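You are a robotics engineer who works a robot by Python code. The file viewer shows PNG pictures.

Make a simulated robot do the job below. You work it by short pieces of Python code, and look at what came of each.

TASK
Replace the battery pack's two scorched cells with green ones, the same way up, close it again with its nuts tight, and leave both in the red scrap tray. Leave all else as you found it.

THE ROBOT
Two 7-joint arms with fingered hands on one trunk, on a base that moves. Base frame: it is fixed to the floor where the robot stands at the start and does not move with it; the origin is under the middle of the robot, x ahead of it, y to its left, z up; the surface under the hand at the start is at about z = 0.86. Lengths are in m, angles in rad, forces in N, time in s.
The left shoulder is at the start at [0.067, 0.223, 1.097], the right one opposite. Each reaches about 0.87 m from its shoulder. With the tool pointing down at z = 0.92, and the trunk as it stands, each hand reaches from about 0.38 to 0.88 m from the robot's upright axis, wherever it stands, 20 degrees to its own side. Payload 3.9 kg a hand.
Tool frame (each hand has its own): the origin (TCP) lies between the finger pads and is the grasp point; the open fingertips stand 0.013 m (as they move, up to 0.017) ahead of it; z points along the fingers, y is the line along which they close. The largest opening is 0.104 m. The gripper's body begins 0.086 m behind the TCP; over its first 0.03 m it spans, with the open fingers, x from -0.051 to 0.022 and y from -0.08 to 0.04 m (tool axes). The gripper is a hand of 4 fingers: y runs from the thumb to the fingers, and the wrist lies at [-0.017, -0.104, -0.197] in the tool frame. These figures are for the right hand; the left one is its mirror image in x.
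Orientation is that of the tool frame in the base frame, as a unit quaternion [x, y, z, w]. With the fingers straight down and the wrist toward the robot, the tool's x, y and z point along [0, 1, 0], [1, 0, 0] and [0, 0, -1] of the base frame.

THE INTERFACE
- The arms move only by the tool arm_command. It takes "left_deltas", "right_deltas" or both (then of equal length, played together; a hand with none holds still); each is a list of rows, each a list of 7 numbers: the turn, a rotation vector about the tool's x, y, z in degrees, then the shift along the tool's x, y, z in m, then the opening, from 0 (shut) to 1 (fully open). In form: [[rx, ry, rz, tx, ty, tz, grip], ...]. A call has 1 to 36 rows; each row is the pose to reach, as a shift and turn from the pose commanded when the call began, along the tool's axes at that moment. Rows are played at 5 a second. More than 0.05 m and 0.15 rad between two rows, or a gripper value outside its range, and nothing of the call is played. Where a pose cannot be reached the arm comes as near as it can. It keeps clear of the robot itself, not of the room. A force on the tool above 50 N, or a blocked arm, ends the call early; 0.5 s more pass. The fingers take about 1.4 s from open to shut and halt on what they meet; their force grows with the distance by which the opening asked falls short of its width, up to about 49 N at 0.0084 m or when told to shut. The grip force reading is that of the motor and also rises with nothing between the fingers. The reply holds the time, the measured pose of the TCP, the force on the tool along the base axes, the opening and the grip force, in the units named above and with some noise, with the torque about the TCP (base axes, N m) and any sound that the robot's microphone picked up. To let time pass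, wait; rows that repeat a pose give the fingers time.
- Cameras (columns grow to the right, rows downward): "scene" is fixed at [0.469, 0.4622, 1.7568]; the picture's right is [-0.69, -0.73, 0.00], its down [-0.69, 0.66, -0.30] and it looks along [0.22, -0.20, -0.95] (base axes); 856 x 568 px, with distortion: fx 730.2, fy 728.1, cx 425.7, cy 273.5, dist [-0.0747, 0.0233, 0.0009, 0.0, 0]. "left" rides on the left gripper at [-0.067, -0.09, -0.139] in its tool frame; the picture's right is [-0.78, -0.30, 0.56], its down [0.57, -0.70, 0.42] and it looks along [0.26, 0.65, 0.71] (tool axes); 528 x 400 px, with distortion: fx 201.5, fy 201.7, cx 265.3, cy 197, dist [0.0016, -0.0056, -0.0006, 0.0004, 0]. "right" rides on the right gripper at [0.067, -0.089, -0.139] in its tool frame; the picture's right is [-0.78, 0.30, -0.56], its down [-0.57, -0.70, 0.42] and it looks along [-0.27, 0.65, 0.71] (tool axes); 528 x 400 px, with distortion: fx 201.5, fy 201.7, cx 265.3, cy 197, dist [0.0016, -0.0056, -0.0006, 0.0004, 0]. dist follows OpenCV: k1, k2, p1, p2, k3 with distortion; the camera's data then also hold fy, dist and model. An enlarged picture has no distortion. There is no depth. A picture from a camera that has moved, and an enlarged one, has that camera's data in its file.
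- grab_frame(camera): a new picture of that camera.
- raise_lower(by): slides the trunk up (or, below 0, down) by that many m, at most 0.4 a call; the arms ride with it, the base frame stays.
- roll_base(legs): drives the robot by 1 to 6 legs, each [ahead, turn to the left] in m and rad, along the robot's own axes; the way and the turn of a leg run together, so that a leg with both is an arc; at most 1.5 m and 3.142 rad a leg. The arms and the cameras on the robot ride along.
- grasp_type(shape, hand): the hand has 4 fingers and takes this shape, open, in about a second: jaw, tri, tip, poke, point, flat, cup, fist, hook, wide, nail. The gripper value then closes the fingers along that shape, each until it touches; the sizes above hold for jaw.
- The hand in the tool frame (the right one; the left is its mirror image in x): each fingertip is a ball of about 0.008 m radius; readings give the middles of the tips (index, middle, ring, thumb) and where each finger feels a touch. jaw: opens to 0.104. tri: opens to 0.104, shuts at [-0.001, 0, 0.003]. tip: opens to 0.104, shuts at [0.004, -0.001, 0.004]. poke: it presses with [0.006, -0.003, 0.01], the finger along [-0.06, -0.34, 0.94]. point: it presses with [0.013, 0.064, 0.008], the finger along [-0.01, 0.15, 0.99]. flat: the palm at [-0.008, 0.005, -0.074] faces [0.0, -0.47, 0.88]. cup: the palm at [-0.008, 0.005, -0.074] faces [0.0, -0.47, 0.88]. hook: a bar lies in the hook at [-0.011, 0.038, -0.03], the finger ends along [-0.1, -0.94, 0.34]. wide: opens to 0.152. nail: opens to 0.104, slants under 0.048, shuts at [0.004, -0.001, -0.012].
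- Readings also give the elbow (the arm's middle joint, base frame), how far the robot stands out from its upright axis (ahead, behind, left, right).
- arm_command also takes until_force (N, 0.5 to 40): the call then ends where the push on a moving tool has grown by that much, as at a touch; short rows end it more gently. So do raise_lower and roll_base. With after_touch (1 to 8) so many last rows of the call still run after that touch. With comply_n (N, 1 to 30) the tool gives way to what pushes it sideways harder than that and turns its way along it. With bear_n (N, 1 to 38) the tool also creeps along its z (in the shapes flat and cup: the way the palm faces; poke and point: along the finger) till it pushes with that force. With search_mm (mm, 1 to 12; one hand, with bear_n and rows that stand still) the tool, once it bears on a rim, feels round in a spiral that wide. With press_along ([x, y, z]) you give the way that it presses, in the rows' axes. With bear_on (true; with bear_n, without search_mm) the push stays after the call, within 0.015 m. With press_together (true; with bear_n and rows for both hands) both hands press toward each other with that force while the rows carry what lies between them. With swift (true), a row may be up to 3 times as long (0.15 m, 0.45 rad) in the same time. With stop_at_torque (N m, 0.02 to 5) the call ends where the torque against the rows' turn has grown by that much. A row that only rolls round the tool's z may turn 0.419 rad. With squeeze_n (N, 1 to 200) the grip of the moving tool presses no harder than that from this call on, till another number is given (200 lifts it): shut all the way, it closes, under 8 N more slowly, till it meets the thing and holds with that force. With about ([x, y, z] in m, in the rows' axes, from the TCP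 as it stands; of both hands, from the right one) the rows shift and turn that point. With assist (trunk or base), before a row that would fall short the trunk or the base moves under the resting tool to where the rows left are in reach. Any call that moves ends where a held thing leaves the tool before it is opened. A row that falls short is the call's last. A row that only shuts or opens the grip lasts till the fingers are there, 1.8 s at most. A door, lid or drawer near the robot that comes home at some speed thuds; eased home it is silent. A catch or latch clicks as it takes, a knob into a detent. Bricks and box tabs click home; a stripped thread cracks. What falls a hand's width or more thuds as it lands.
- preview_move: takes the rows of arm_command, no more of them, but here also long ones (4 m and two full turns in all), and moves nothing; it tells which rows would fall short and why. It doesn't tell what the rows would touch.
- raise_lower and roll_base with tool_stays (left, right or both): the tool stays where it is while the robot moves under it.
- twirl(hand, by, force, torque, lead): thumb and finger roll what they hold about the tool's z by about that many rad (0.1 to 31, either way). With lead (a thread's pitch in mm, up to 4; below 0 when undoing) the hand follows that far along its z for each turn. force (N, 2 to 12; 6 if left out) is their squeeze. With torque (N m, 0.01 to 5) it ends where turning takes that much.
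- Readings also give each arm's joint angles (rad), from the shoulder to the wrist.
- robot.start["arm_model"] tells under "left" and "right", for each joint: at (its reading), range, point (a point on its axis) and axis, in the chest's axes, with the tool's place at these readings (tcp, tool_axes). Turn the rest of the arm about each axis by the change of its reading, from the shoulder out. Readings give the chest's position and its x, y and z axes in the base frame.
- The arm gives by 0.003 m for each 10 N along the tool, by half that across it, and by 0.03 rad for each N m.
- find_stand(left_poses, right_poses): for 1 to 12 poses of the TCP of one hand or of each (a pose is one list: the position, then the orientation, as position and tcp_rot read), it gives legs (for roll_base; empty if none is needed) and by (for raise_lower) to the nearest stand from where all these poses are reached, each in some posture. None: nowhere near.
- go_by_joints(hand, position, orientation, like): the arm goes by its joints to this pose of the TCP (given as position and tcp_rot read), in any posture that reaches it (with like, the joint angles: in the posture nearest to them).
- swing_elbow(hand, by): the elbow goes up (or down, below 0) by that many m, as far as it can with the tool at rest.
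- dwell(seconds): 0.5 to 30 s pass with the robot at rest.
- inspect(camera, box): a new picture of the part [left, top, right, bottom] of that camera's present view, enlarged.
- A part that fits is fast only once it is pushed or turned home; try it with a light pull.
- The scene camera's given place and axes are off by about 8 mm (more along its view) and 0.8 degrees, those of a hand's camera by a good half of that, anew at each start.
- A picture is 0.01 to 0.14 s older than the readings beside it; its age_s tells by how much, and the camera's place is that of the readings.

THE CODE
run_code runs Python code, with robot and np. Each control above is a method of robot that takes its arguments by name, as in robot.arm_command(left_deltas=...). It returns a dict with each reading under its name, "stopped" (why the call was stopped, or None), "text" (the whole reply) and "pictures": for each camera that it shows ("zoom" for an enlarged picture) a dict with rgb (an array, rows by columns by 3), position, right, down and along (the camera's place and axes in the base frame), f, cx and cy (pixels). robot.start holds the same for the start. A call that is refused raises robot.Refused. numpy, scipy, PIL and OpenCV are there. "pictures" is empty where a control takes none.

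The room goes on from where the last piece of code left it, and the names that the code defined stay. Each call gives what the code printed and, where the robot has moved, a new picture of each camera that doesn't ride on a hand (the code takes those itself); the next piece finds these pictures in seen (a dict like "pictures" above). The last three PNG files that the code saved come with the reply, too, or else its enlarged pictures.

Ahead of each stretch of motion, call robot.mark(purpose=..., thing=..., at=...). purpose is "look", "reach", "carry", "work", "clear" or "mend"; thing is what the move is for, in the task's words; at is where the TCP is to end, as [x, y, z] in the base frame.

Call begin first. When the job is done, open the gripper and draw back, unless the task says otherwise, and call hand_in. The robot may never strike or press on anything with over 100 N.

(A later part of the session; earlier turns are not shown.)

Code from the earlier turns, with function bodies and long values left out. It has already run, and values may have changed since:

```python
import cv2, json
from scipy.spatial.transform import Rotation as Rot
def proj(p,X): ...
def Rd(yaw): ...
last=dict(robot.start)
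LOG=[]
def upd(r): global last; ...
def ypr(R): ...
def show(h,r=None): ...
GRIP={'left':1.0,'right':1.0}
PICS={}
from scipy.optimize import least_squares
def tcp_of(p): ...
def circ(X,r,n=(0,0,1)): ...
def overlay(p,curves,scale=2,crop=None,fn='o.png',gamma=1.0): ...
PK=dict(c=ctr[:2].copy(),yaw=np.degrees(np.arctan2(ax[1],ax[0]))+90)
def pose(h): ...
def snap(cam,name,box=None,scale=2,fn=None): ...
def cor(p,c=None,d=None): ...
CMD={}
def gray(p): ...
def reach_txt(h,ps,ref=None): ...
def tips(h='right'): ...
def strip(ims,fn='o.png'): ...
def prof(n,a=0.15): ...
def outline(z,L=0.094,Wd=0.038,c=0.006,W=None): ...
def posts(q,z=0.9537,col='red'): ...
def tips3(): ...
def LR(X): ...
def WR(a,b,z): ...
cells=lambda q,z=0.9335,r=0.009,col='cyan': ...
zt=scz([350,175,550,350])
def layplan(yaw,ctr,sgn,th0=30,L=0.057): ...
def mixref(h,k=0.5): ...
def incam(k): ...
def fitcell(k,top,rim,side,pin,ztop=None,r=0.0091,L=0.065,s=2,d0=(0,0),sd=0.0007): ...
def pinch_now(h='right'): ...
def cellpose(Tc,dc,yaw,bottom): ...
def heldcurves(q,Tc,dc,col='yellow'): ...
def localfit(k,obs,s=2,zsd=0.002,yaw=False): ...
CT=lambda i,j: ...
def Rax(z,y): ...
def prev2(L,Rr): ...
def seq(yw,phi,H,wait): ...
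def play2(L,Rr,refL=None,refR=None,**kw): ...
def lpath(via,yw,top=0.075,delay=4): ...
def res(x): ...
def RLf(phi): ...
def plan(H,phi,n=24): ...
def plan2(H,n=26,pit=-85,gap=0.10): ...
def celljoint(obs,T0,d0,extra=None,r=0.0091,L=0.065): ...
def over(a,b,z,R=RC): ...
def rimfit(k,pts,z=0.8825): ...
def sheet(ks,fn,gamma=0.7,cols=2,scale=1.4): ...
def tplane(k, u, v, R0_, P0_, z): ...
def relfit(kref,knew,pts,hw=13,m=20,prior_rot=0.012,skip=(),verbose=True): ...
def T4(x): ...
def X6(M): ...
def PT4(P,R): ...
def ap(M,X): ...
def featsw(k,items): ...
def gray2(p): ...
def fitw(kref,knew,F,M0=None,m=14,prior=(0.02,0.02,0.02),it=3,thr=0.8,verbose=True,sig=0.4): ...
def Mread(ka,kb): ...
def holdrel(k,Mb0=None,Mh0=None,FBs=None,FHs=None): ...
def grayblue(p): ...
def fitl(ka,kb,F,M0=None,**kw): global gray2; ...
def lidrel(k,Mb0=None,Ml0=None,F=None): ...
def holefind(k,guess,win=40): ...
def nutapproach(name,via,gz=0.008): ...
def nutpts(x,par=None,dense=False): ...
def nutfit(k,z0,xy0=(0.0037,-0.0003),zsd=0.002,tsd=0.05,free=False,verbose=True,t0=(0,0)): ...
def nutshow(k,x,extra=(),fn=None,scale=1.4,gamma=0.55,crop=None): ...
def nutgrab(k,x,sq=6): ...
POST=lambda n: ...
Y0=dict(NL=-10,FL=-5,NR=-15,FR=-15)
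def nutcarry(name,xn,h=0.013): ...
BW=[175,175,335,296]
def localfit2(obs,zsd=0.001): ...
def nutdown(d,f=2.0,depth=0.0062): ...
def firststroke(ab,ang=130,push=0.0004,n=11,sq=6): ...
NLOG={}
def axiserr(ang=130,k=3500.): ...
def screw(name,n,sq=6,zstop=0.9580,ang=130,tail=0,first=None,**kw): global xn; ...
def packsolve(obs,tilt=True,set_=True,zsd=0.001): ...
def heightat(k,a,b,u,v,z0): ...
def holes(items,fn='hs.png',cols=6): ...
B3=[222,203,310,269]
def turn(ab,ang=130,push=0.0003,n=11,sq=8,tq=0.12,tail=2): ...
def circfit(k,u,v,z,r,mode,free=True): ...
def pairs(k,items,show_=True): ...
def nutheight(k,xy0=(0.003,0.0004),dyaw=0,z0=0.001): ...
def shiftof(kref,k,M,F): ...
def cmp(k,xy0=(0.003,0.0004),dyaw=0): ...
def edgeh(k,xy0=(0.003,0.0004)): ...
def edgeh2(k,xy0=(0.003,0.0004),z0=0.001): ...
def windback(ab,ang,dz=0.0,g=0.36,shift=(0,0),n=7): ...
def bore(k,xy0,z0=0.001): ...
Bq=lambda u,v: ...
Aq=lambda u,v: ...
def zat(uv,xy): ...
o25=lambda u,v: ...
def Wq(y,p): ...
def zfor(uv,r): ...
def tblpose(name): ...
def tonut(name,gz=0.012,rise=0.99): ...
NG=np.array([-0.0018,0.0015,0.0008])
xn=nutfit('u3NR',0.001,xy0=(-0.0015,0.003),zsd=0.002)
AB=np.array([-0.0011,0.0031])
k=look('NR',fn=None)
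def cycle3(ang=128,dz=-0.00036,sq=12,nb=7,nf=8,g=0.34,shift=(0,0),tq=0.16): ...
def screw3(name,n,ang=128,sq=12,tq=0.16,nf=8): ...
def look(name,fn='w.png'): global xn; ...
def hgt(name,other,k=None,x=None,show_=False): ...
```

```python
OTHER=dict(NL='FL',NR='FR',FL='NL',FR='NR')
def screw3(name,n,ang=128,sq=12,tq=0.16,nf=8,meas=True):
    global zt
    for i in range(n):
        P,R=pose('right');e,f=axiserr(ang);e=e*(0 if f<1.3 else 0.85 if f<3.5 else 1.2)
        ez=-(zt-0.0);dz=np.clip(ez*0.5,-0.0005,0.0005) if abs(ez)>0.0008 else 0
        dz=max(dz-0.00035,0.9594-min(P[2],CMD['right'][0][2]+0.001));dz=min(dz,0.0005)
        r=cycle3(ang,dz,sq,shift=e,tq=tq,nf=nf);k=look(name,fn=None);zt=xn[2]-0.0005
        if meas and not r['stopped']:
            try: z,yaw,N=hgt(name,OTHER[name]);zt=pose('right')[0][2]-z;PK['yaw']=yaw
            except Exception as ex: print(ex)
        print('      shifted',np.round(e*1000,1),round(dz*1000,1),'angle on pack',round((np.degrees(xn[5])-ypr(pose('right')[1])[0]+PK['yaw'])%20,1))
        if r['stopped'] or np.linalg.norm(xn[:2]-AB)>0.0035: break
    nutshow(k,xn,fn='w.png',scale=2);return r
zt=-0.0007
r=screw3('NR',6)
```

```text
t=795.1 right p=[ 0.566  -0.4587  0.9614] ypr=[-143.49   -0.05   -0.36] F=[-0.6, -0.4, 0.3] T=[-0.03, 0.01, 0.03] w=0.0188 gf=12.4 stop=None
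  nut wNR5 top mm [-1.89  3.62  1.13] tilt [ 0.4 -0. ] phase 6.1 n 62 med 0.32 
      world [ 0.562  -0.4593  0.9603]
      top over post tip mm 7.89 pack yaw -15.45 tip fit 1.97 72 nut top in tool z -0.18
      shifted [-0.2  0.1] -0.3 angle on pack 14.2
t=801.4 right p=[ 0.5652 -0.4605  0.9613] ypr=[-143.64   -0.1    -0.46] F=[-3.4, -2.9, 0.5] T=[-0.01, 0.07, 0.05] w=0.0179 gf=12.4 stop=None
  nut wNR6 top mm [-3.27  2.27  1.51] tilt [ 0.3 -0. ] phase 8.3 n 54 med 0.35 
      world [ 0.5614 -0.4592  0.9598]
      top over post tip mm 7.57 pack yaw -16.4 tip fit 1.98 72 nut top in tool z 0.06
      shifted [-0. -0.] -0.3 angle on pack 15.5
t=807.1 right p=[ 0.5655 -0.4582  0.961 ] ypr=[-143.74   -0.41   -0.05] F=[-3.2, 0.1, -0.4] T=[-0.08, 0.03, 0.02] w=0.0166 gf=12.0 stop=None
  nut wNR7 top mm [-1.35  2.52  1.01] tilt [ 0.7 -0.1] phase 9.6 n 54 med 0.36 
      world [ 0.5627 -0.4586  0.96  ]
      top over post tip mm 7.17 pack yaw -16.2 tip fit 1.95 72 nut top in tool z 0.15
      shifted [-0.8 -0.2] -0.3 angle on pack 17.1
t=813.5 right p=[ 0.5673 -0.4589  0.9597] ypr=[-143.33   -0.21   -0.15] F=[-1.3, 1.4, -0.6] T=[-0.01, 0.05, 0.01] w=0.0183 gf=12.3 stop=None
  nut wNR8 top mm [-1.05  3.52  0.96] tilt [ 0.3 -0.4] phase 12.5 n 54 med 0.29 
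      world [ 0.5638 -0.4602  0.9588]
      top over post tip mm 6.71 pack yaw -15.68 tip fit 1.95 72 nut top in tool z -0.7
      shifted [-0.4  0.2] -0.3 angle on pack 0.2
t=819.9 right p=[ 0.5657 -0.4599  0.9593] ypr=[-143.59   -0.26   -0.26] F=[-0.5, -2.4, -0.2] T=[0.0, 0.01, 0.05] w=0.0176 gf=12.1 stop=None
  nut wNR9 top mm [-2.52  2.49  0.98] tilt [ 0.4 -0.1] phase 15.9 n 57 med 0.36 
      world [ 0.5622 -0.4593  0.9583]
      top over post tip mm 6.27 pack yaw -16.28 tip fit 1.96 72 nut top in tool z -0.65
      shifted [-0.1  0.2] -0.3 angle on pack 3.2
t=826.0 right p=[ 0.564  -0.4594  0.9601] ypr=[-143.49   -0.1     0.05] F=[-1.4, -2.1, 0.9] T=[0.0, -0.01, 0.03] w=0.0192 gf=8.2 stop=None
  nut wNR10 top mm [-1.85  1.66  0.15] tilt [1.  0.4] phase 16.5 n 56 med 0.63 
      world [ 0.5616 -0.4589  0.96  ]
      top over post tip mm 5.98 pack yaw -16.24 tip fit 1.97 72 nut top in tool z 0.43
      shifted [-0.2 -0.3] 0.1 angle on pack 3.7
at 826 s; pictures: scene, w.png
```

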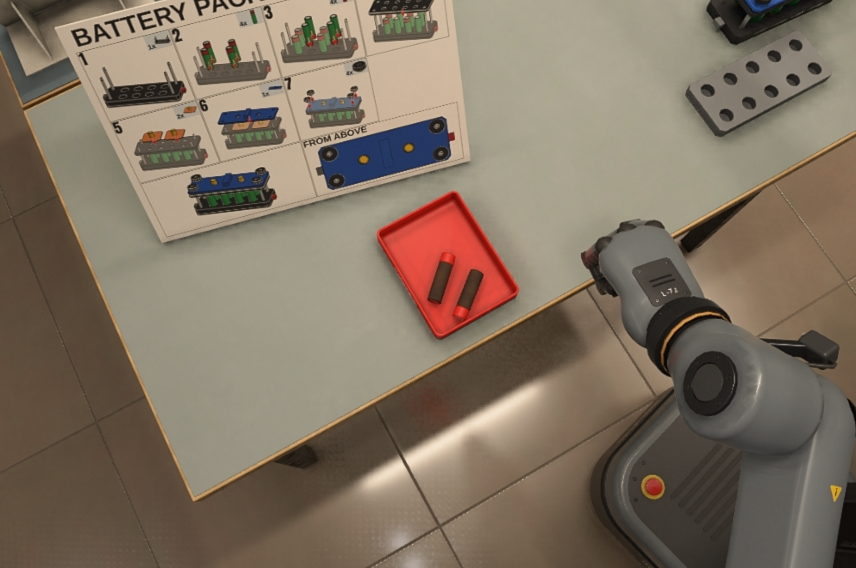

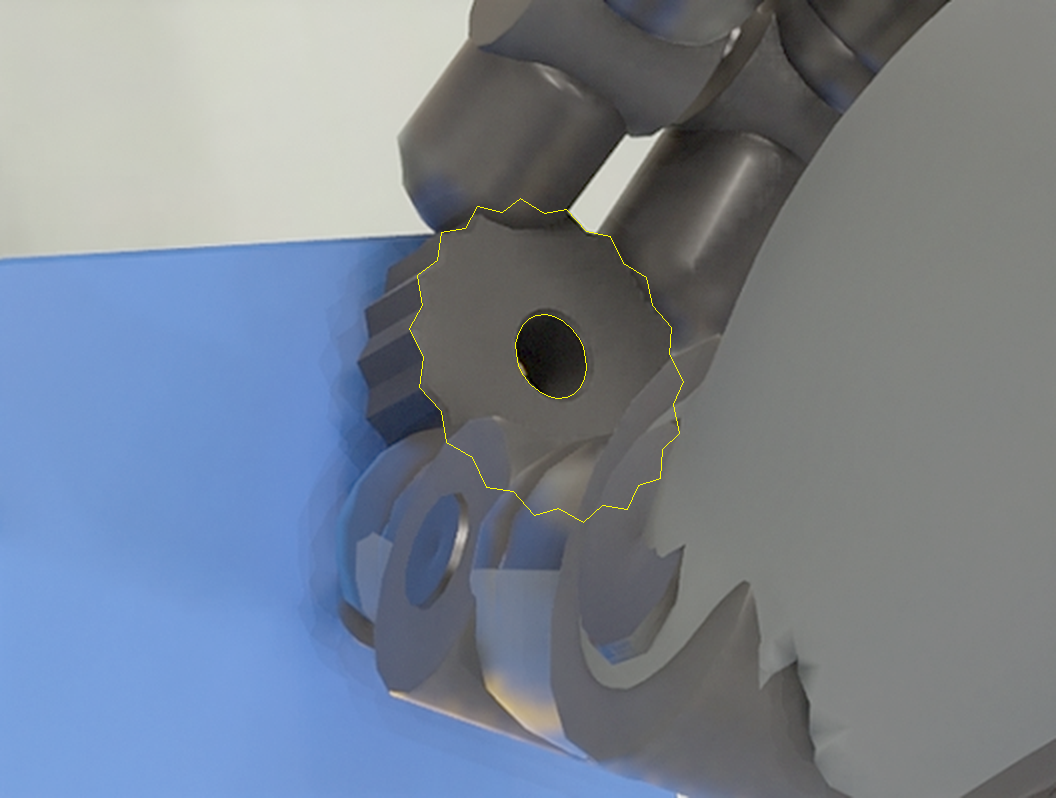

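```python
r=screw3('NR',4,sq=16,nf=14)
try: hgt('NR','FR')
except Exception as ex: print(ex)
ims=[bore(k,(-0.0015,0.003)) for k,_,_ in NLOG['NR'][-5:]]+[bore('s0NR',(0.003,0)),bore('s1NR',(0.003,0))];strip(ims,'bore.png')
```

```text
t=833.5 right p=[ 0.5634 -0.4563  0.9604] ypr=[-115.29    0.04   -0.36] F=[-3.0, 1.4, 1.4] T=[-0.03, -0.01, 0.21] w=0.0149 gf=15.5 stop=stopped in row 21 (right hand): the torque grew by the amount asked; the commanded pose is now the measured one
  nut wNR11 top mm [-0.37  2.85  0.83] tilt [0.5 0.5] phase 0.5 n 62 med 0.3 
      world [ 0.5618 -0.4587  0.9596]
      shifted [-0.3 -0.2] -0.3 angle on pack 19.6
      top over post tip mm 6.0 pack yaw -16.13 tip fit 1.98 72 nut top in tool z 0.7
at 834 s; pictures: scene, w.png, bore.png
```

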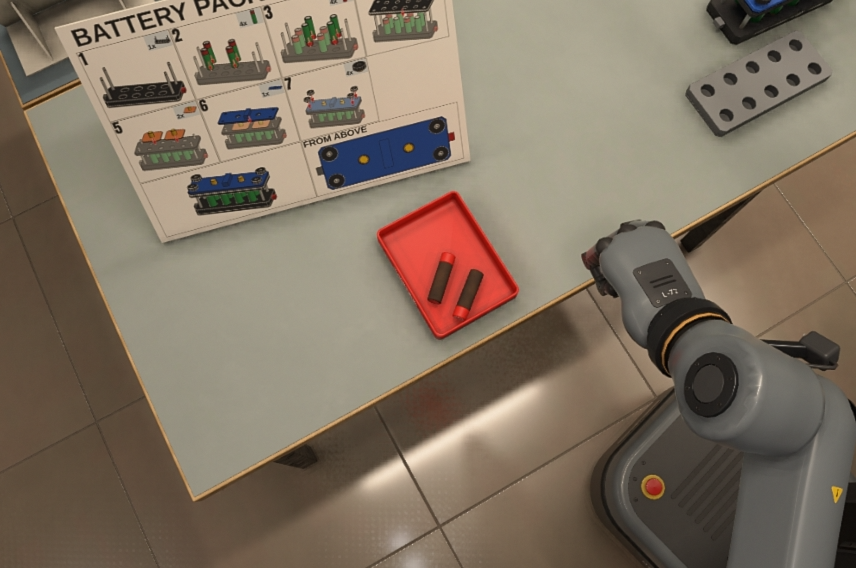

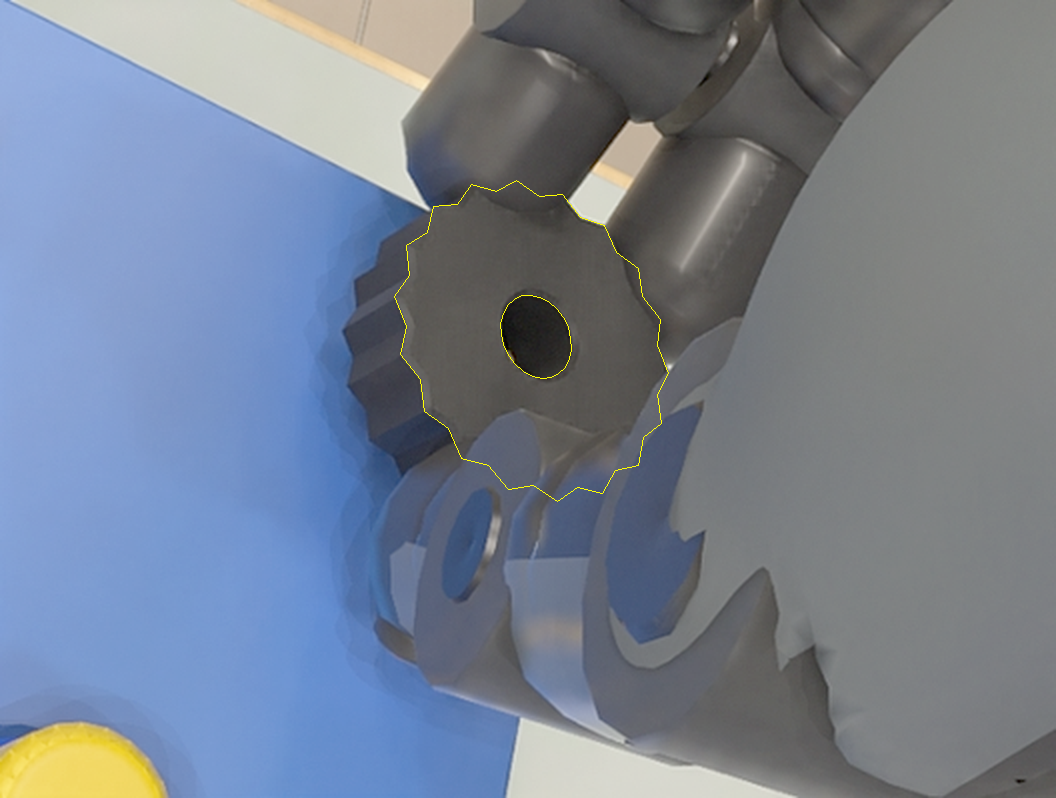

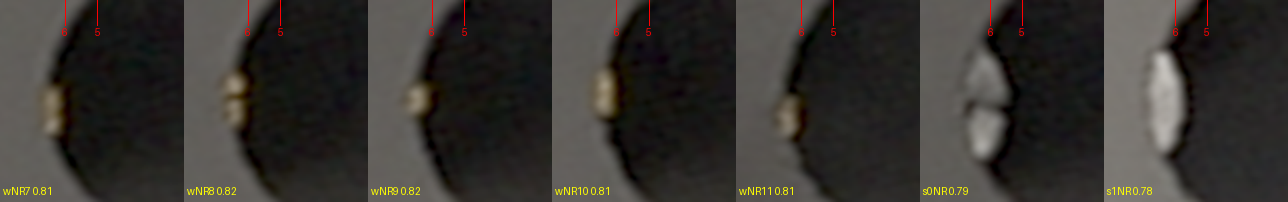

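```python
print([l for l in last['text'].split('\n') if 'ound' in l or 'crack' in l])
snap('scene','bd',box=[285,45,400,135],scale=1.3)
z,yaw,N=hgt('NR','FR');PK['yaw']=yaw;PK['c']=PK['c']+(N[:2]-POST('NR')[:2]);print(PK,POST('FR'),POST('FL'),POST('NL'))
P,R=CMD['right']
for name in('FR','FL'):
    for y0,y1 in((-15,-150),(-35,-163),(-40,-168)):
        X=POST(name)+[0,0,0.006];ab=np.r_[AB,0];Pn,Rn=tblpose(name)
        ps=[(P+[0,0,0.03],R,0.4),(Pn+[0,0,0.11],Rn,0.4),(Pn,Rn,0.4),(Pn+[0,0,0.11],Rn,0.4),(X+[0,0,0.03]-Rd(y0)@ab,Rd(y0),0)]+[(X-Rd(y)@ab,Rd(y),0) for y in list(np.linspace(y0,y1,9))+list(np.linspace(y1,y0,5))+list(np.linspace(y0,y1,5))]
        print(name,y0,y1,reach_txt('right',ps)[:300])
```

```text
[]
      top over post tip mm 6.0 pack yaw -16.13 tip fit 1.98 72 nut top in tool z 0.71
{'c': array([ 0.6072, -0.3885]), 'yaw': np.float64(-16.127014438809976)} [ 0.608  -0.472   0.9537] [ 0.6525 -0.3183  0.9537] [ 0.6064 -0.305   0.9537]
FR -15 -150 every row is in reach
FR -35 -163 right hand would fall short: row 14, 15, 16, 24 (row 14: joint 6 at its end (1 is at the shoulder); short by 0.001 m and 0.244 rad; no clear posture reaches the last pose from here; it does with the base 0.1 m ahead and 0.0 to the left; it does with the tool turned by [0.157, -0.506, 0.0] rad about 
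FR -40 -168 right hand would fall short: row 14, 15, 16, 24 (row 14: joint 6 at its end (1 is at the shoulder); short by 0.001 m and 0.314 rad; no clear posture reaches the last pose from here; it does with the base 0.1 m ahead and 0.0 to the left; it does with the tool turned by [0.105, -0.506, 0.0] rad about 
FL -15 -150 right hand would fall short: row 14, 15, 16, 24 (row 14: joint 3, 6 at its end (1 is at the shoulder); short by 0.002 m and 0.192 rad; no clear posture reaches the last pose from here; it does with the base 0.1 m ahead and 0.0 to the left; it does with the tool turned by [0.262, -0.454, 0.0] rad abo
FL -35 -163 right hand would fall short: row 13, 14, 15, 16, 24 (row 13: joint 3, 6 at its end (1 is at the shoulder); short by 0.002 m and 0.14 rad; no clear posture reaches the last pose from here; it does with the base 0.1 m ahead and 0.0 to the left; it does with the tool turned by [0.157, -0.506, 0.0] rad 
FL -40 -168 right hand would fall short: row 13, 14, 15, 16, 24 (row 13: joint 6 at its end (1 is at the shoulder); short by 0.001 m and 0.262 rad; no clear posture reaches the last pose from here; it does with the base 0.1 m ahead and 0.0 to the left; it does with the tool turned by [0.105, -0.506, 0.0] rad ab
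at 834 s; pictures: scene, bd.png
```

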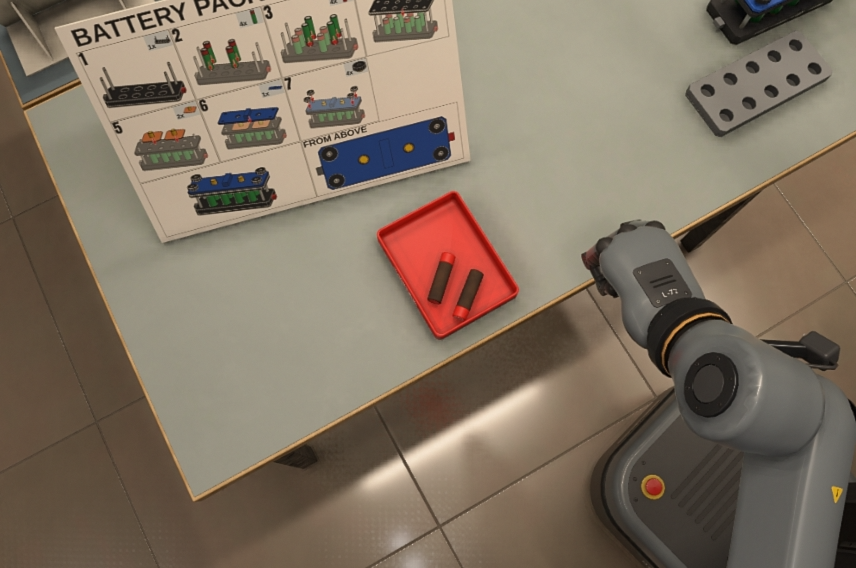

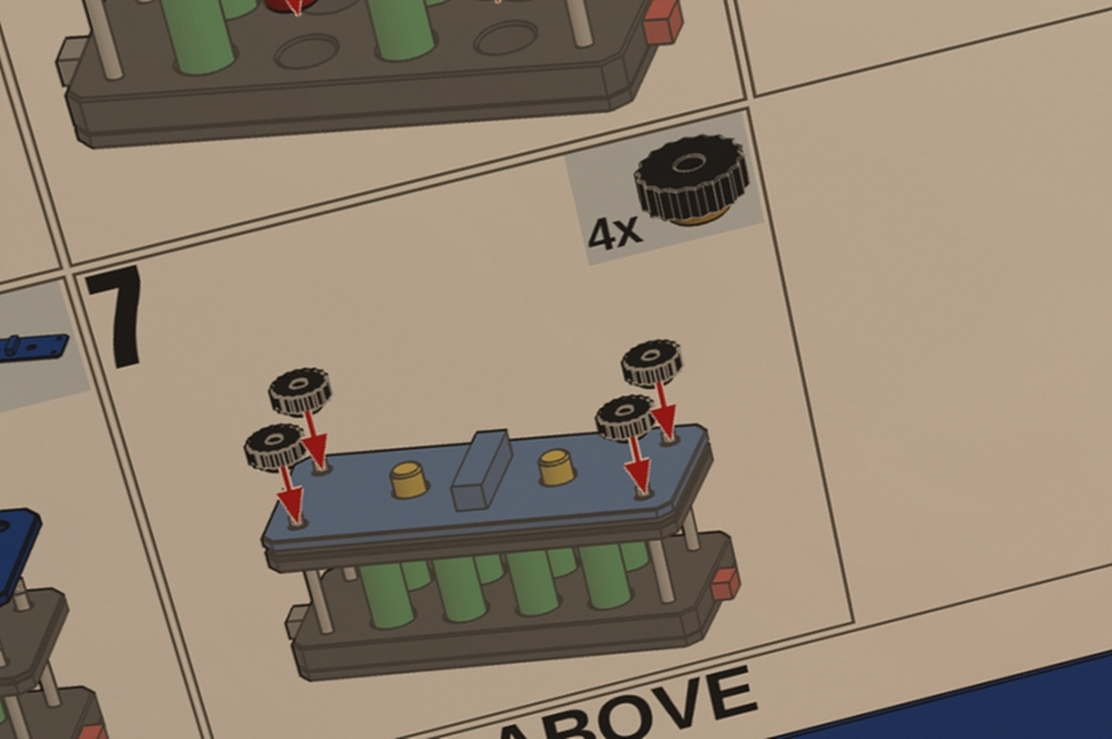

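```python
print(B3,BW,AB,OTHER,Y0,NG,PK,zt)
print([k for k in PICS][-30:])
show('right');print(tips('right'))
```

```text
[222, 203, 310, 269] [175, 175, 335, 296] [-0.0011  0.0031] {'NL': 'FL', 'NR': 'FR', 'FL': 'NL', 'FR': 'NR'} {'NL': -10, 'FL': -5, 'NR': -15, 'FR': -15} [-0.0018  0.0015  0.0008] {'c': array([ 0.6072, -0.3885]), 'yaw': np.float64(-16.127014438809976)} 0.00032571585964321877
['zs2', 'zs1', 'wNL15', 'wNL16', 'wNL17', 'x0', 'x1', 'x3', 'x4', 'x5', 'u0NR', 'x6', 'u1NR', 'u2NR', 'u2zNR', 'u3NR', 'wNR0', 'wNR1', 'wNR2', 'wNR3', 'wNR4', 'hg', 'wNR5', 'wNR6', 'wNR7', 'wNR8', 'wNR9', 'wNR10', 'wNR11', 'bd']
t=833.5 right p=[ 0.5634 -0.4563  0.9604] ypr=[-115.29    0.04   -0.36] F=[-3.0, 1.4, 1.4] T=[-0.03, -0.01, 0.21] w=0.0149 gf=15.5 stop=stopped in row 21 (right hand): the torque grew by the amount asked; the commanded pose is now the measured one
   tips [0.0078 0.0184 0.0041] [-0.003 -0.015  0.003] dist 0.0351 mid [0.0024 0.0017 0.0036] touch [[0.0058, 0.0129, 0.0032], [-0.0094, 0.0119, 0.0037], None, [-0.0017, -0.0099, 0.0033]]
None
at 834 s; pictures: none, as the robot has not moved
```

```python
print(tblpose('FR')[0],tblpose('FL')[0])
x=tonut('FR')
```

```text
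[ 0.7145 -0.4724  0.8748] [ 0.7409 -0.3551  0.8744]
t=835.7 right p=[ 0.5643 -0.459   0.9577] ypr=[-115.43   -0.05   -0.22] F=[0.0, -0.2, -0.5] T=[-0.01, 0.0, 0.02] w=0.0366 gf=0.0 stop=None
   >> left_mean force: [0.01, 0.06, -0.14] | right_mean force: [-0.61, 0.29, 0.16] | right joints allow a turn about the tool's z of: [1.047, -1.92]
20 every row is in reach [[0.563, -0.456, 0.964], [0.563, -0.456, 0.976], [0.567, -0.457, 0.989], [0.577, -0.458, 0.99], [0.59, -0.459, 0.989]]
t=839.8 right p=[ 0.7143 -0.4741  0.8855] ypr=[-40.2   -0.3    0.11] F=[0.0, -0.6, -0.1] T=[0.02, 0.0, 0.03] w=0.0382 gf=0.0 stop=None
   >> right joints allow a turn about the tool's z of: [0.873, -0.349]
  nut u0FR top mm [ 0.22 -1.75 10.19] tilt [0.8 0. ] phase 8.5 n 74 med 0.26
at 840 s; pictures: scene, u0.png
```

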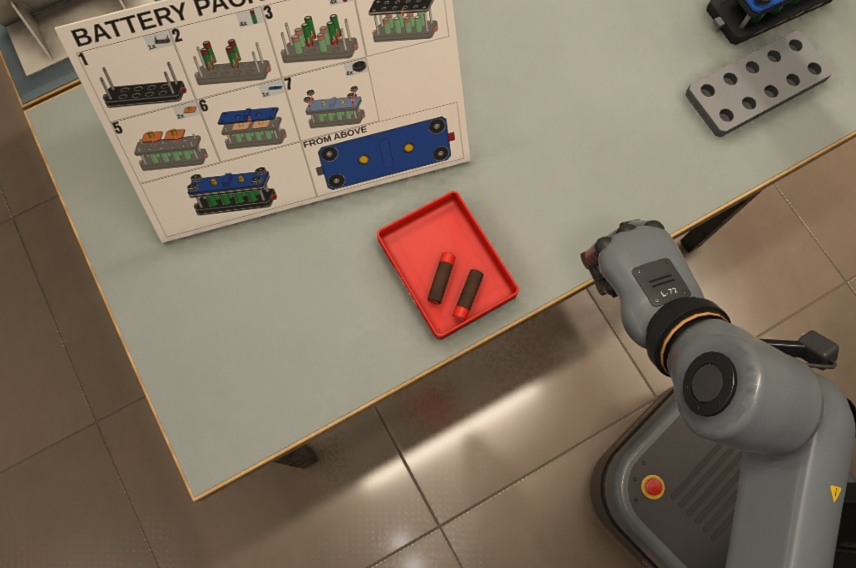

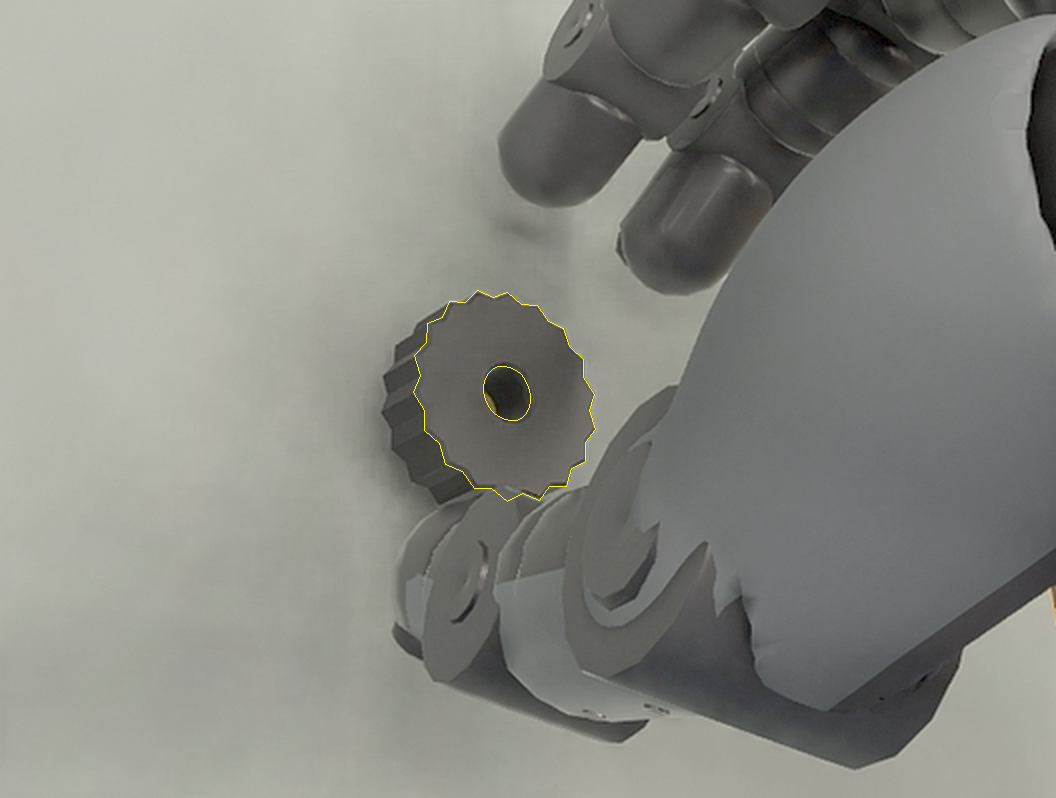

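```python
name='FR'
nutgrab('u0'+name,x,sq=9)
snap('right','u1'+name,box=B3,scale=None);xn=nutfit('u1'+name,0.001,xy0=(-0.0015,0.0015),zsd=0.002)
nutshow('u1'+name,xn,fn='u1.png',scale=1.2)
if np.linalg.norm(xn[:2]-NG[:2])<0.003 and np.abs(xn[3:5]).max()<0.08:
    nutcarry(name,xn,h=0.014)
    snap('right','u2'+name,box=BW,scale=None);snap('right','u2z'+name,box=B3,scale=None)
    xn=nutfit('u2z'+name,0.001,xy0=(-0.0015,0.0015),zsd=0.002)
    q=cor('u2'+name);X=POST(name)
    overlay(q,[(q,X,'yellow'),(q,np.r_[X[:2],0.9463],'cyan')],scale=2,fn='u2.png',gamma=0.7)
    print(X,proj(q,X)*2,pose('right')[0])
```

```text
t=842.1 right p=[ 0.7139 -0.4699  0.8773] ypr=[-40.2   -0.3    0.11] F=[-0.2, -0.4, 0.8] T=[0.03, 0.02, -0.01] w=0.0174 gf=5.8 stop=None
   >> left_mean force: [0.11, -0.1, -0.27] | right_mean force: [-0.26, -0.05, -0.07] | right_touch: [[0.0042, 0.0119, 0.0039], [-0.009, 0.0131, 0.0036], -, [-0.0005, -0.0102, 0.0025]] | right joints allow a turn about the tool's z of: [0.873, -0.349]
   tips [0.008  0.0163 0.0045] [ 0.0002 -0.0166  0.003 ] dist 0.0338 mid [ 0.0041 -0.0002  0.0037] touch [[0.0042, 0.0119, 0.0039], [-0.009, 0.0131, 0.0036], None, [-0.0005, -0.0102, 0.0025]]
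  nut u1FR top mm [-3.01  2.69  2.93] tilt [ 0.9 -0.3] phase 11.2 n 56 med 0.46 
11 every row is in reach
t=844.4 right p=[ 0.6077 -0.4713  0.9848] ypr=[-15.27  -0.34  -0.12] F=[0.1, 0.9, 0.6] T=[0.03, 0.02, -0.01] w=0.0168 gf=8.9 stop=None
   >> left_mean force: [0.31, -0.47, -0.39] | right_mean force: [0.14, 0.03, 0.01] | right_touch: [[0.0047, 0.0122, 0.0046], [-0.0078, 0.013, 0.0035], -, [0.0002, -0.0108, 0.0031]] | right joints allow a turn about the tool's z of: [2.269, 0.0]
   tips [0.008  0.0163 0.0045] [ 0.0002 -0.0166  0.003 ] dist 0.0338 mid [ 0.0041 -0.0002  0.0037] touch [[0.0047, 0.0122, 0.0046], [-0.0078, 0.013, 0.0035], None, [0.0002, -0.0108, 0.0031]]
  nut u2zFR top mm [-2.13  1.12  0.82] tilt [ 2.  -1.8] phase 10.3 n 51 med 0.38 
[ 0.608  -0.472   0.9537] [[494.6177 437.918 ]] [ 0.6077 -0.4713  0.9848]
at 844 s; pictures: scene, u1.png, u2.png
```

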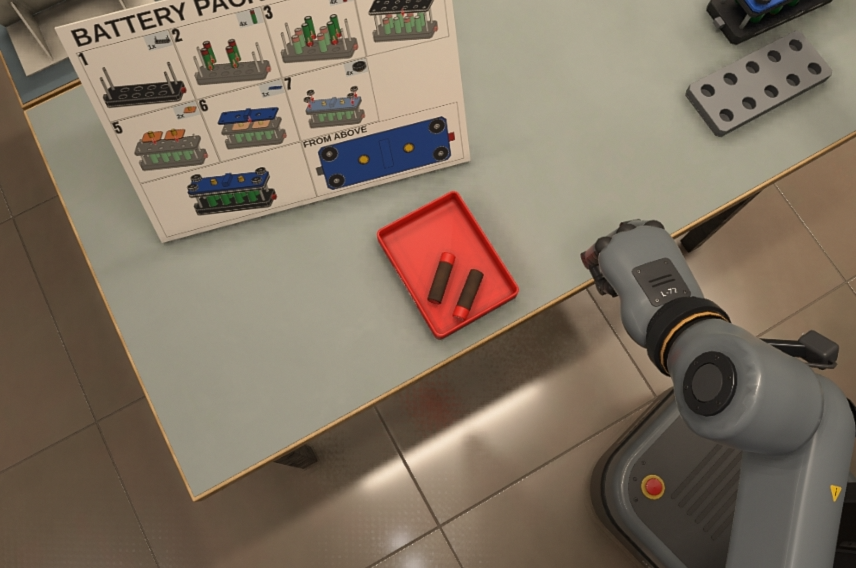

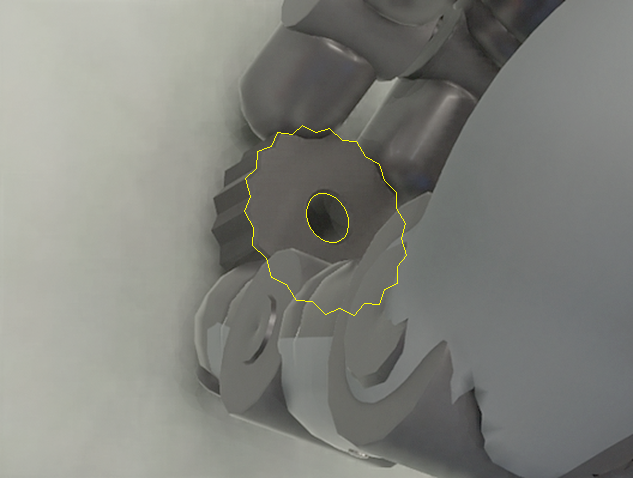

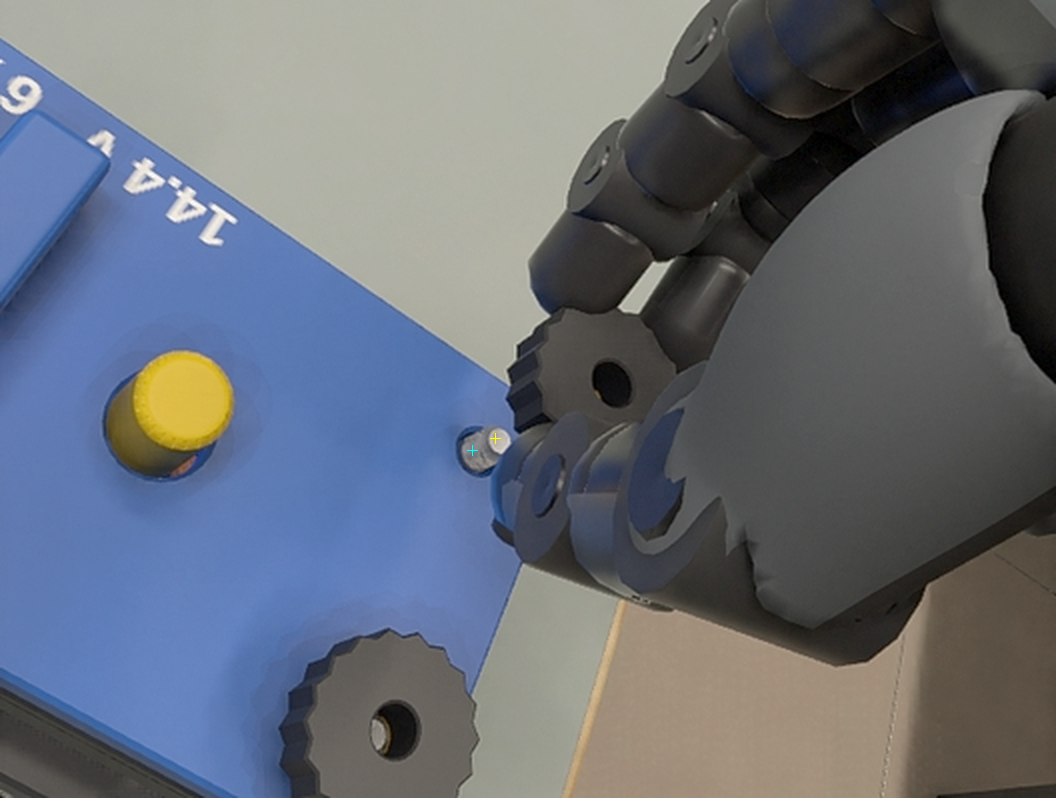

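```python
k='u2z'+name;q=cor(k)
for z0 in (0.0008,0.002):
    x_=nutfit(k,z0,xy0=(-0.0021,0.0015),zsd=0.0007)
nutshow(k,x_,fn='u1.png',scale=2,gamma=0.6)
snap('right','u2y'+name,box=[222,228,282,273],scale=None);q=cor('u2y'+name)
overlay(q,[(q,X,'yellow'),(q,np.r_[X[:2],0.9463],'cyan'),(q,circ(X,0.002),'red')] if False else [(q,X,'yellow'),(q,np.r_[X[:2],0.9463],'cyan')],scale=2,fn='u2.png',gamma=0.8)
print(proj(q,X)*2,proj(q,np.r_[X[:2],0.9463])*2)
```

```text
nut u2zFR top mm [-2.12  1.1   0.8 ] tilt [ 1.9 -1.8] phase 10.3 n 51 med 0.4 
  nut u2zFR top mm [-2.35  1.44  1.31] tilt [ 1.8 -2.1] phase 10.2 n 53 med 0.43 
[[490.4026 240.1364]] [[429.2932 272.2719]]
at 844 s; pictures: u1.png, u2.png
```

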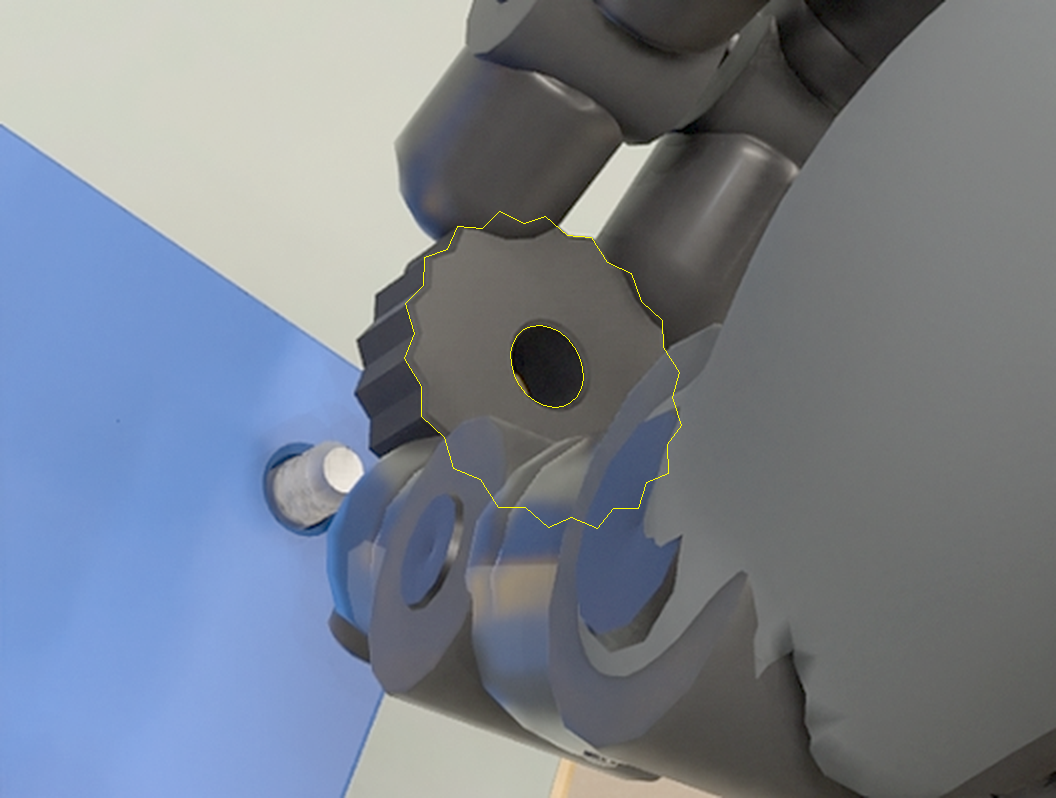

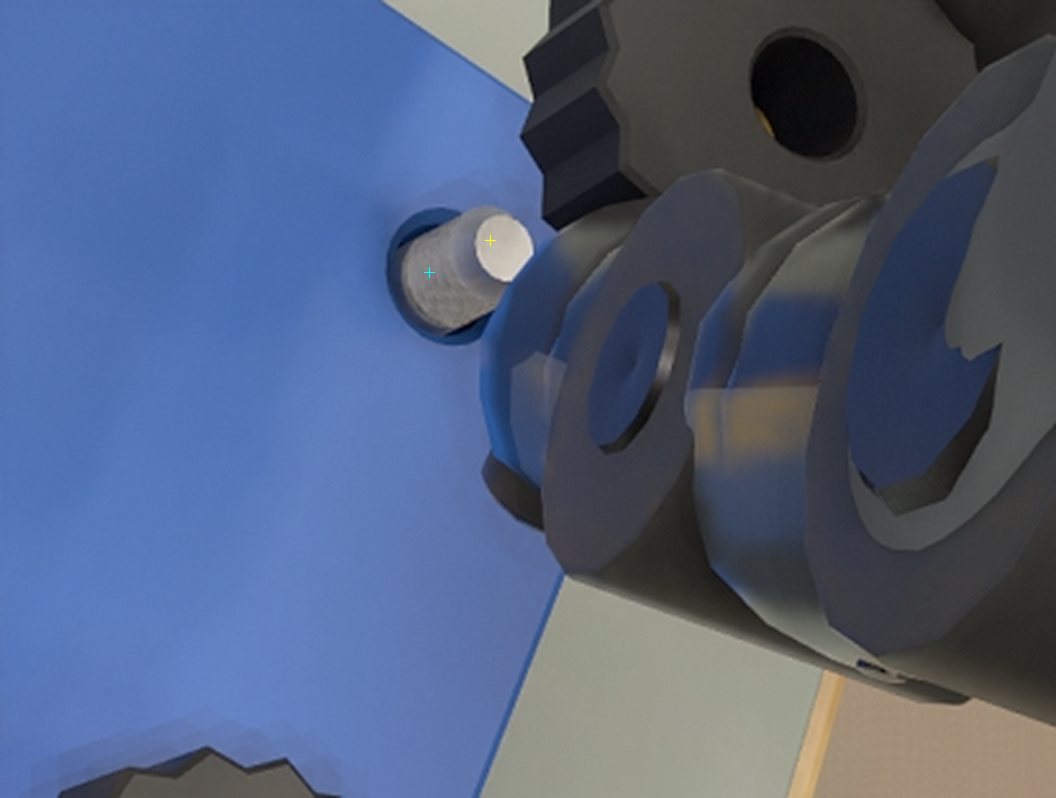

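```python
k='u2y'+name
Tt,rt,nt=circfit(k,504,247,0.9537,0.002,'tip');print(Tt,rt,nt)
off=localfit2([(k,X,504,247,0.001),(k,np.r_[X[:2],0.9463],445,276,0.002)])
P,R=pose('right');xq=x_.copy()
ax=Rot.from_rotvec([xq[3],xq[4],0]).as_matrix()@np.array([0,0,0.0145])
nb_=P+R@(xq[:3]+np.array([0.0002,-0.0002,0])+np.array([0,0,0.0145])+0.3*(ax-[0,0,0.0145]))
print('post',X+off,'nut bottom',nb_,'d',X+off-nb_)
nutdown(X+off-nb_,f=3.5,depth=0.0078)
k=look(name)
```

```text
[ 0.6079 -0.4729  0.9537] 0.001957974539449833 61
  offset mm [-0.08 -0.96 -0.02] yaw 0.0 [ 0.1 -0.2 -0.3  0.3 -0.   0. ]
post [ 0.608  -0.473   0.9537] nut bottom [ 0.6082 -0.4739  0.969 ] d [-0.0003  0.0009 -0.0153]
t=846.7 right p=[ 0.6061 -0.4699  0.9642] ypr=[-15.27  -0.34  -0.12] F=[1.1, -1.7, 1.2] T=[-0.01, 0.02, 0.03] w=0.0165 gf=8.9 stop=stopped in row 9 (right hand): the force on the tool changed by as much as was asked; the commanded pose now lies on the row's line, as far along as the tool got
   >> right_touch: [[0.0042, 0.0116, 0.0044], [-0.008, 0.0142, 0.0044], -, [0.0003, -0.0103, 0.002]] | right joints allow a turn about the tool's z of: [2.269, 0.0] | stopped in row 9 (right hand): the force on the tool changed by as much as was asked; the commanded pose now lies on the row's line, as far along as the tool got
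   tips [0.008  0.0163 0.0045] [-0.0002 -0.0162  0.0029] dist 0.0336 mid [0.0039 0.     0.0037] touch [[0.0042, 0.0116, 0.0044], [-0.008, 0.0142, 0.0044], None, [0.0003, -0.0103, 0.002]]
   went down 20.6 of which over the tip 5.3
  nut wFR0 top mm [-3.03  2.04  1.58] tilt [ 0.9 -0.1] phase 9.2 n 53 med 0.38 
      world [ 0.6073 -0.4734  0.9626]
at 847 s; pictures: scene, w.png
```

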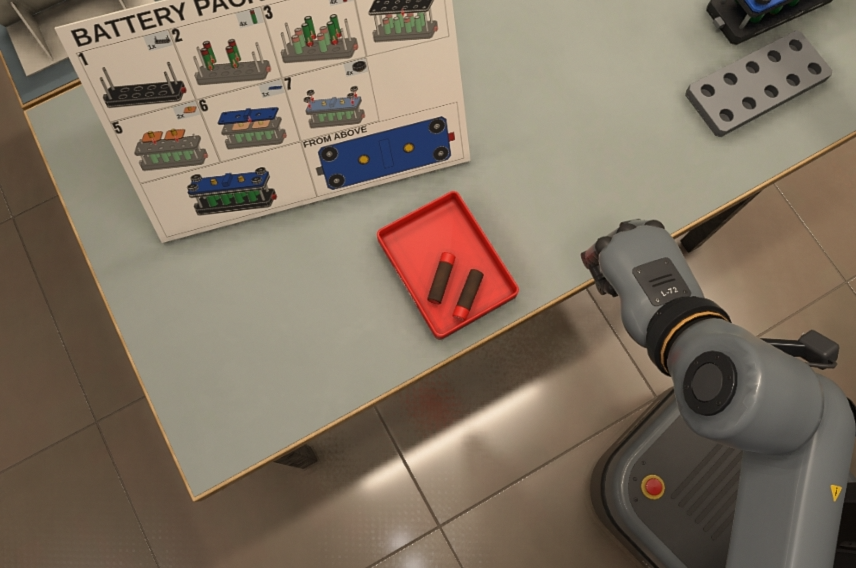

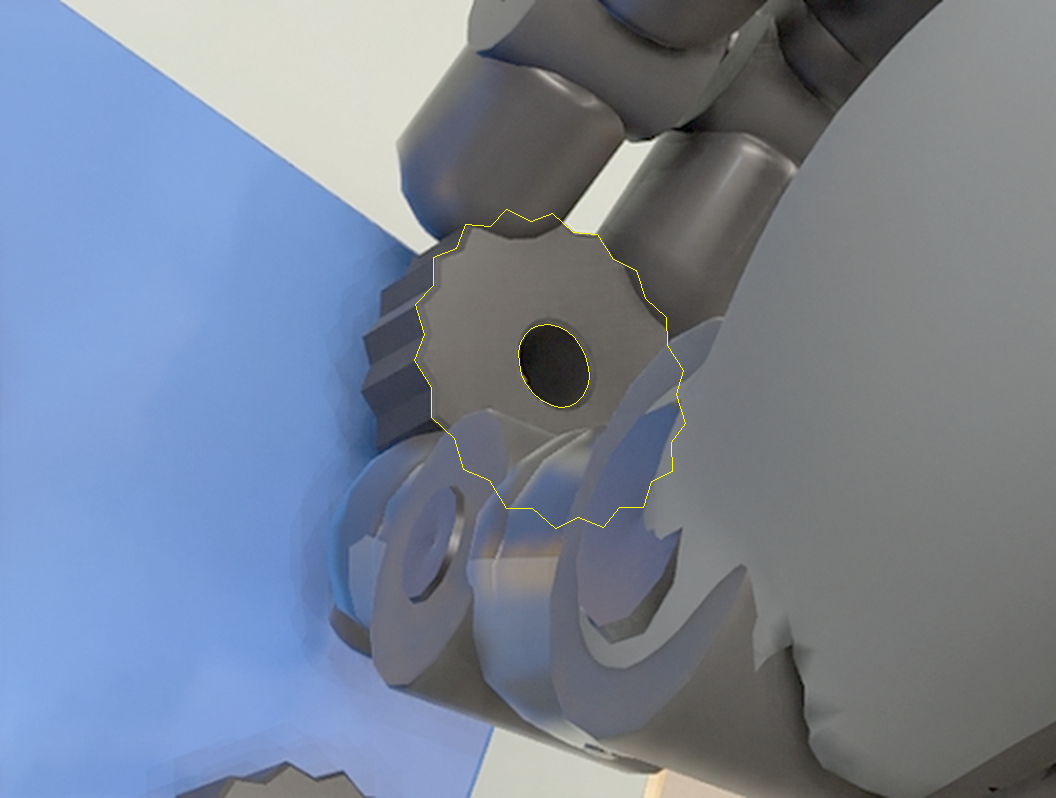

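```python
for k_,x__,W in NLOG['NR']: print(k_,np.round(x__[:3]*1000,1),np.round(np.degrees(x__[3:5]),1),W)
P,R=CMD['right'];ab=np.array([AB[0],AB[1],0])
print(P,pose('right')[0])
r=robot.preview_move(right_deltas=[[0,0,float(a),0,0,0,0] for a in (20,40,60,80,100,110,120,125,130,135,140)]);print(r['text'][:900])
```

```text
wNR0 [-1.2  3.4  0.3] [ 0.6 -0.1] [ 0.5648 -0.4607  0.9622]
wNR1 [-2.   3.  -0.3] [ 0.4 -0. ] [ 0.5634 -0.4592  0.9614]
wNR2 [-2.9  2.  -0.3] [0.7 0.1] [ 0.5639 -0.4586  0.9629]
wNR3 [-1.7  3.4  2.3] [ 0.3 -0.6] [ 0.5622 -0.4596  0.9608]
wNR4 [-1.3  2.8 -0.1] [0.5 0. ] [ 0.5626 -0.4593  0.9613]
wNR5 [-1.9  3.6  1.1] [ 0.4 -0. ] [ 0.562  -0.4593  0.9603]
wNR6 [-3.3  2.3  1.5] [ 0.3 -0. ] [ 0.5614 -0.4592  0.9598]
wNR7 [-1.3  2.5  1. ] [ 0.7 -0.1] [ 0.5627 -0.4586  0.96  ]
wNR8 [-1.1  3.5  1. ] [ 0.3 -0.4] [ 0.5638 -0.4602  0.9588]
wNR9 [-2.5  2.5  1. ] [ 0.4 -0.1] [ 0.5622 -0.4593  0.9583]
wNR10 [-1.9  1.7  0.2] [1.  0.4] [ 0.5616 -0.4589  0.96  ]
wNR11 [-0.4  2.8  0.8] [0.5 0.5] [ 0.5618 -0.4587  0.9596]
[ 0.606  -0.4675  0.9645] [ 0.6061 -0.4699  0.9642]
every row is in reach
right fingertips at the last pose, as now bent (base frame): [[0.595, -0.483, 0.96], [0.585, -0.467, 0.96], [0.597, -0.44, 1.028], [0.621, -0.462, 0.961]]
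at 847 s; pictures: scene
```

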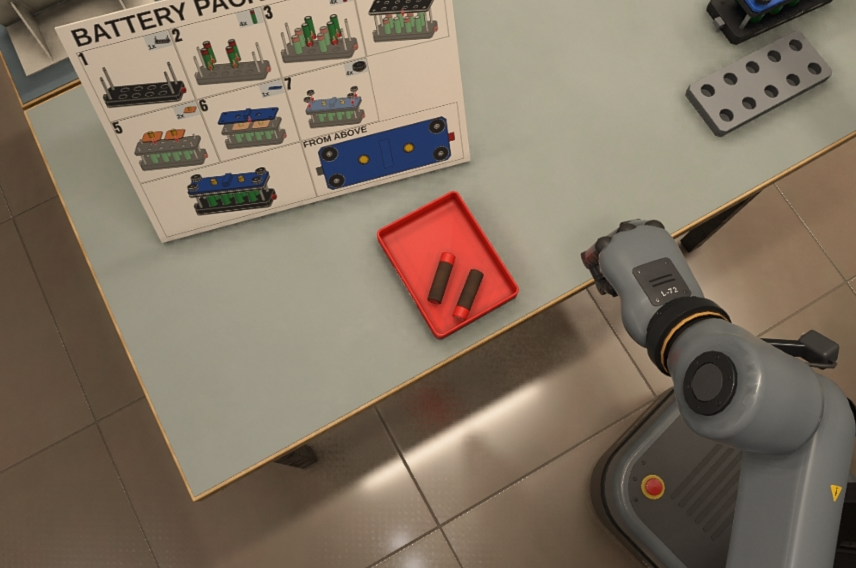

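```python
for e in LOG[-8:]: print(e['time_s'],e['right_gripper_width'],e['right_fingertips'])
robot.mark(purpose='work',thing='nut',at=[0.608,-0.473,0.961])
ab1=np.array([-0.0025,0.0021])
r=turn(ab1,ang=130,push=0.0005,n=10,sq=9,tq=0.16);k=look(name)
print(axiserr(130))
```

```text
819.9 0.0176 [[0.0083, 0.0156, 0.0038], [-0.0112, 0.0165, 0.0034], [-0.0296, -0.0047, -0.0643], [-0.0005, -0.0176, 0.0024]]
826.0 0.0192 [[0.0083, 0.0156, 0.0038], [-0.0112, 0.0176, 0.0039], [-0.0303, -0.0042, -0.0634], [-0.0002, -0.0157, 0.0022]]
833.5 0.0149 [[0.0078, 0.0184, 0.0041], [-0.0109, 0.0165, 0.0041], [-0.0303, -0.0042, -0.0634], [-0.003, -0.015, 0.003]]
835.7 0.0366 [[0.0086, 0.0268, 0.0037], [-0.0105, 0.0272, 0.004], [-0.0298, -0.0068, -0.0543], [-0.0003, -0.0268, 0.0032]]
839.8 0.0382 [[0.0096, 0.0281, 0.0042], [-0.0105, 0.0272, 0.004], [-0.0298, -0.0068, -0.0543], [0.0, -0.0282, 0.0025]]
842.1 0.0174 [[0.008, 0.0163, 0.0045], [-0.0102, 0.0183, 0.0032], [-0.0293, -0.0077, -0.0561], [0.0002, -0.0166, 0.003]]
844.4 0.0168 [[0.008, 0.0163, 0.0045], [-0.011, 0.019, 0.0027], [-0.0302, -0.0044, -0.0648], [0.0002, -0.0166, 0.003]]
846.7 0.0165 [[0.008, 0.0163, 0.0045], [-0.0112, 0.0183, 0.0044], [-0.0302, -0.0044, -0.0648], [-0.0002, -0.0162, 0.0029]]
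t=849.5 right p=[ 0.6096 -0.474   0.9639] ypr=[-145.28   -0.26    0.  ] F=[2.5, -2.5, 2.1] T=[-0.02, 0.03, 0.04] w=0.0161 gf=9.3 stop=None
   >> left_mean force: [0.02, -0.09, -0.58] | right_mean force: [1.94, -2.68, 1.9] | right_touch: [[0.0048, 0.0119, 0.004], [-0.0068, 0.0149, 0.0033], -, [0.0001, -0.0104, 0.0033]] | right joints allow a turn about the tool's z of: [0.0, -2.269]
   [[0.008, 0.0163, 0.0045], [-0.0112, 0.0183, 0.0044], [-0.0302, -0.0044, -0.0648], [0.0009, -0.0159, 0.0036]]
  nut wFR1 top mm [-2.52  2.42  2.27] tilt [ 0.5 -0.3] phase 9.3 n 55 med 0.4 
      world [ 0.6062 -0.4733  0.9616]
(array([ 0.0001, -0.0005]), np.float64(3.3084739684634066))
at 849 s; pictures: scene, w.png
```

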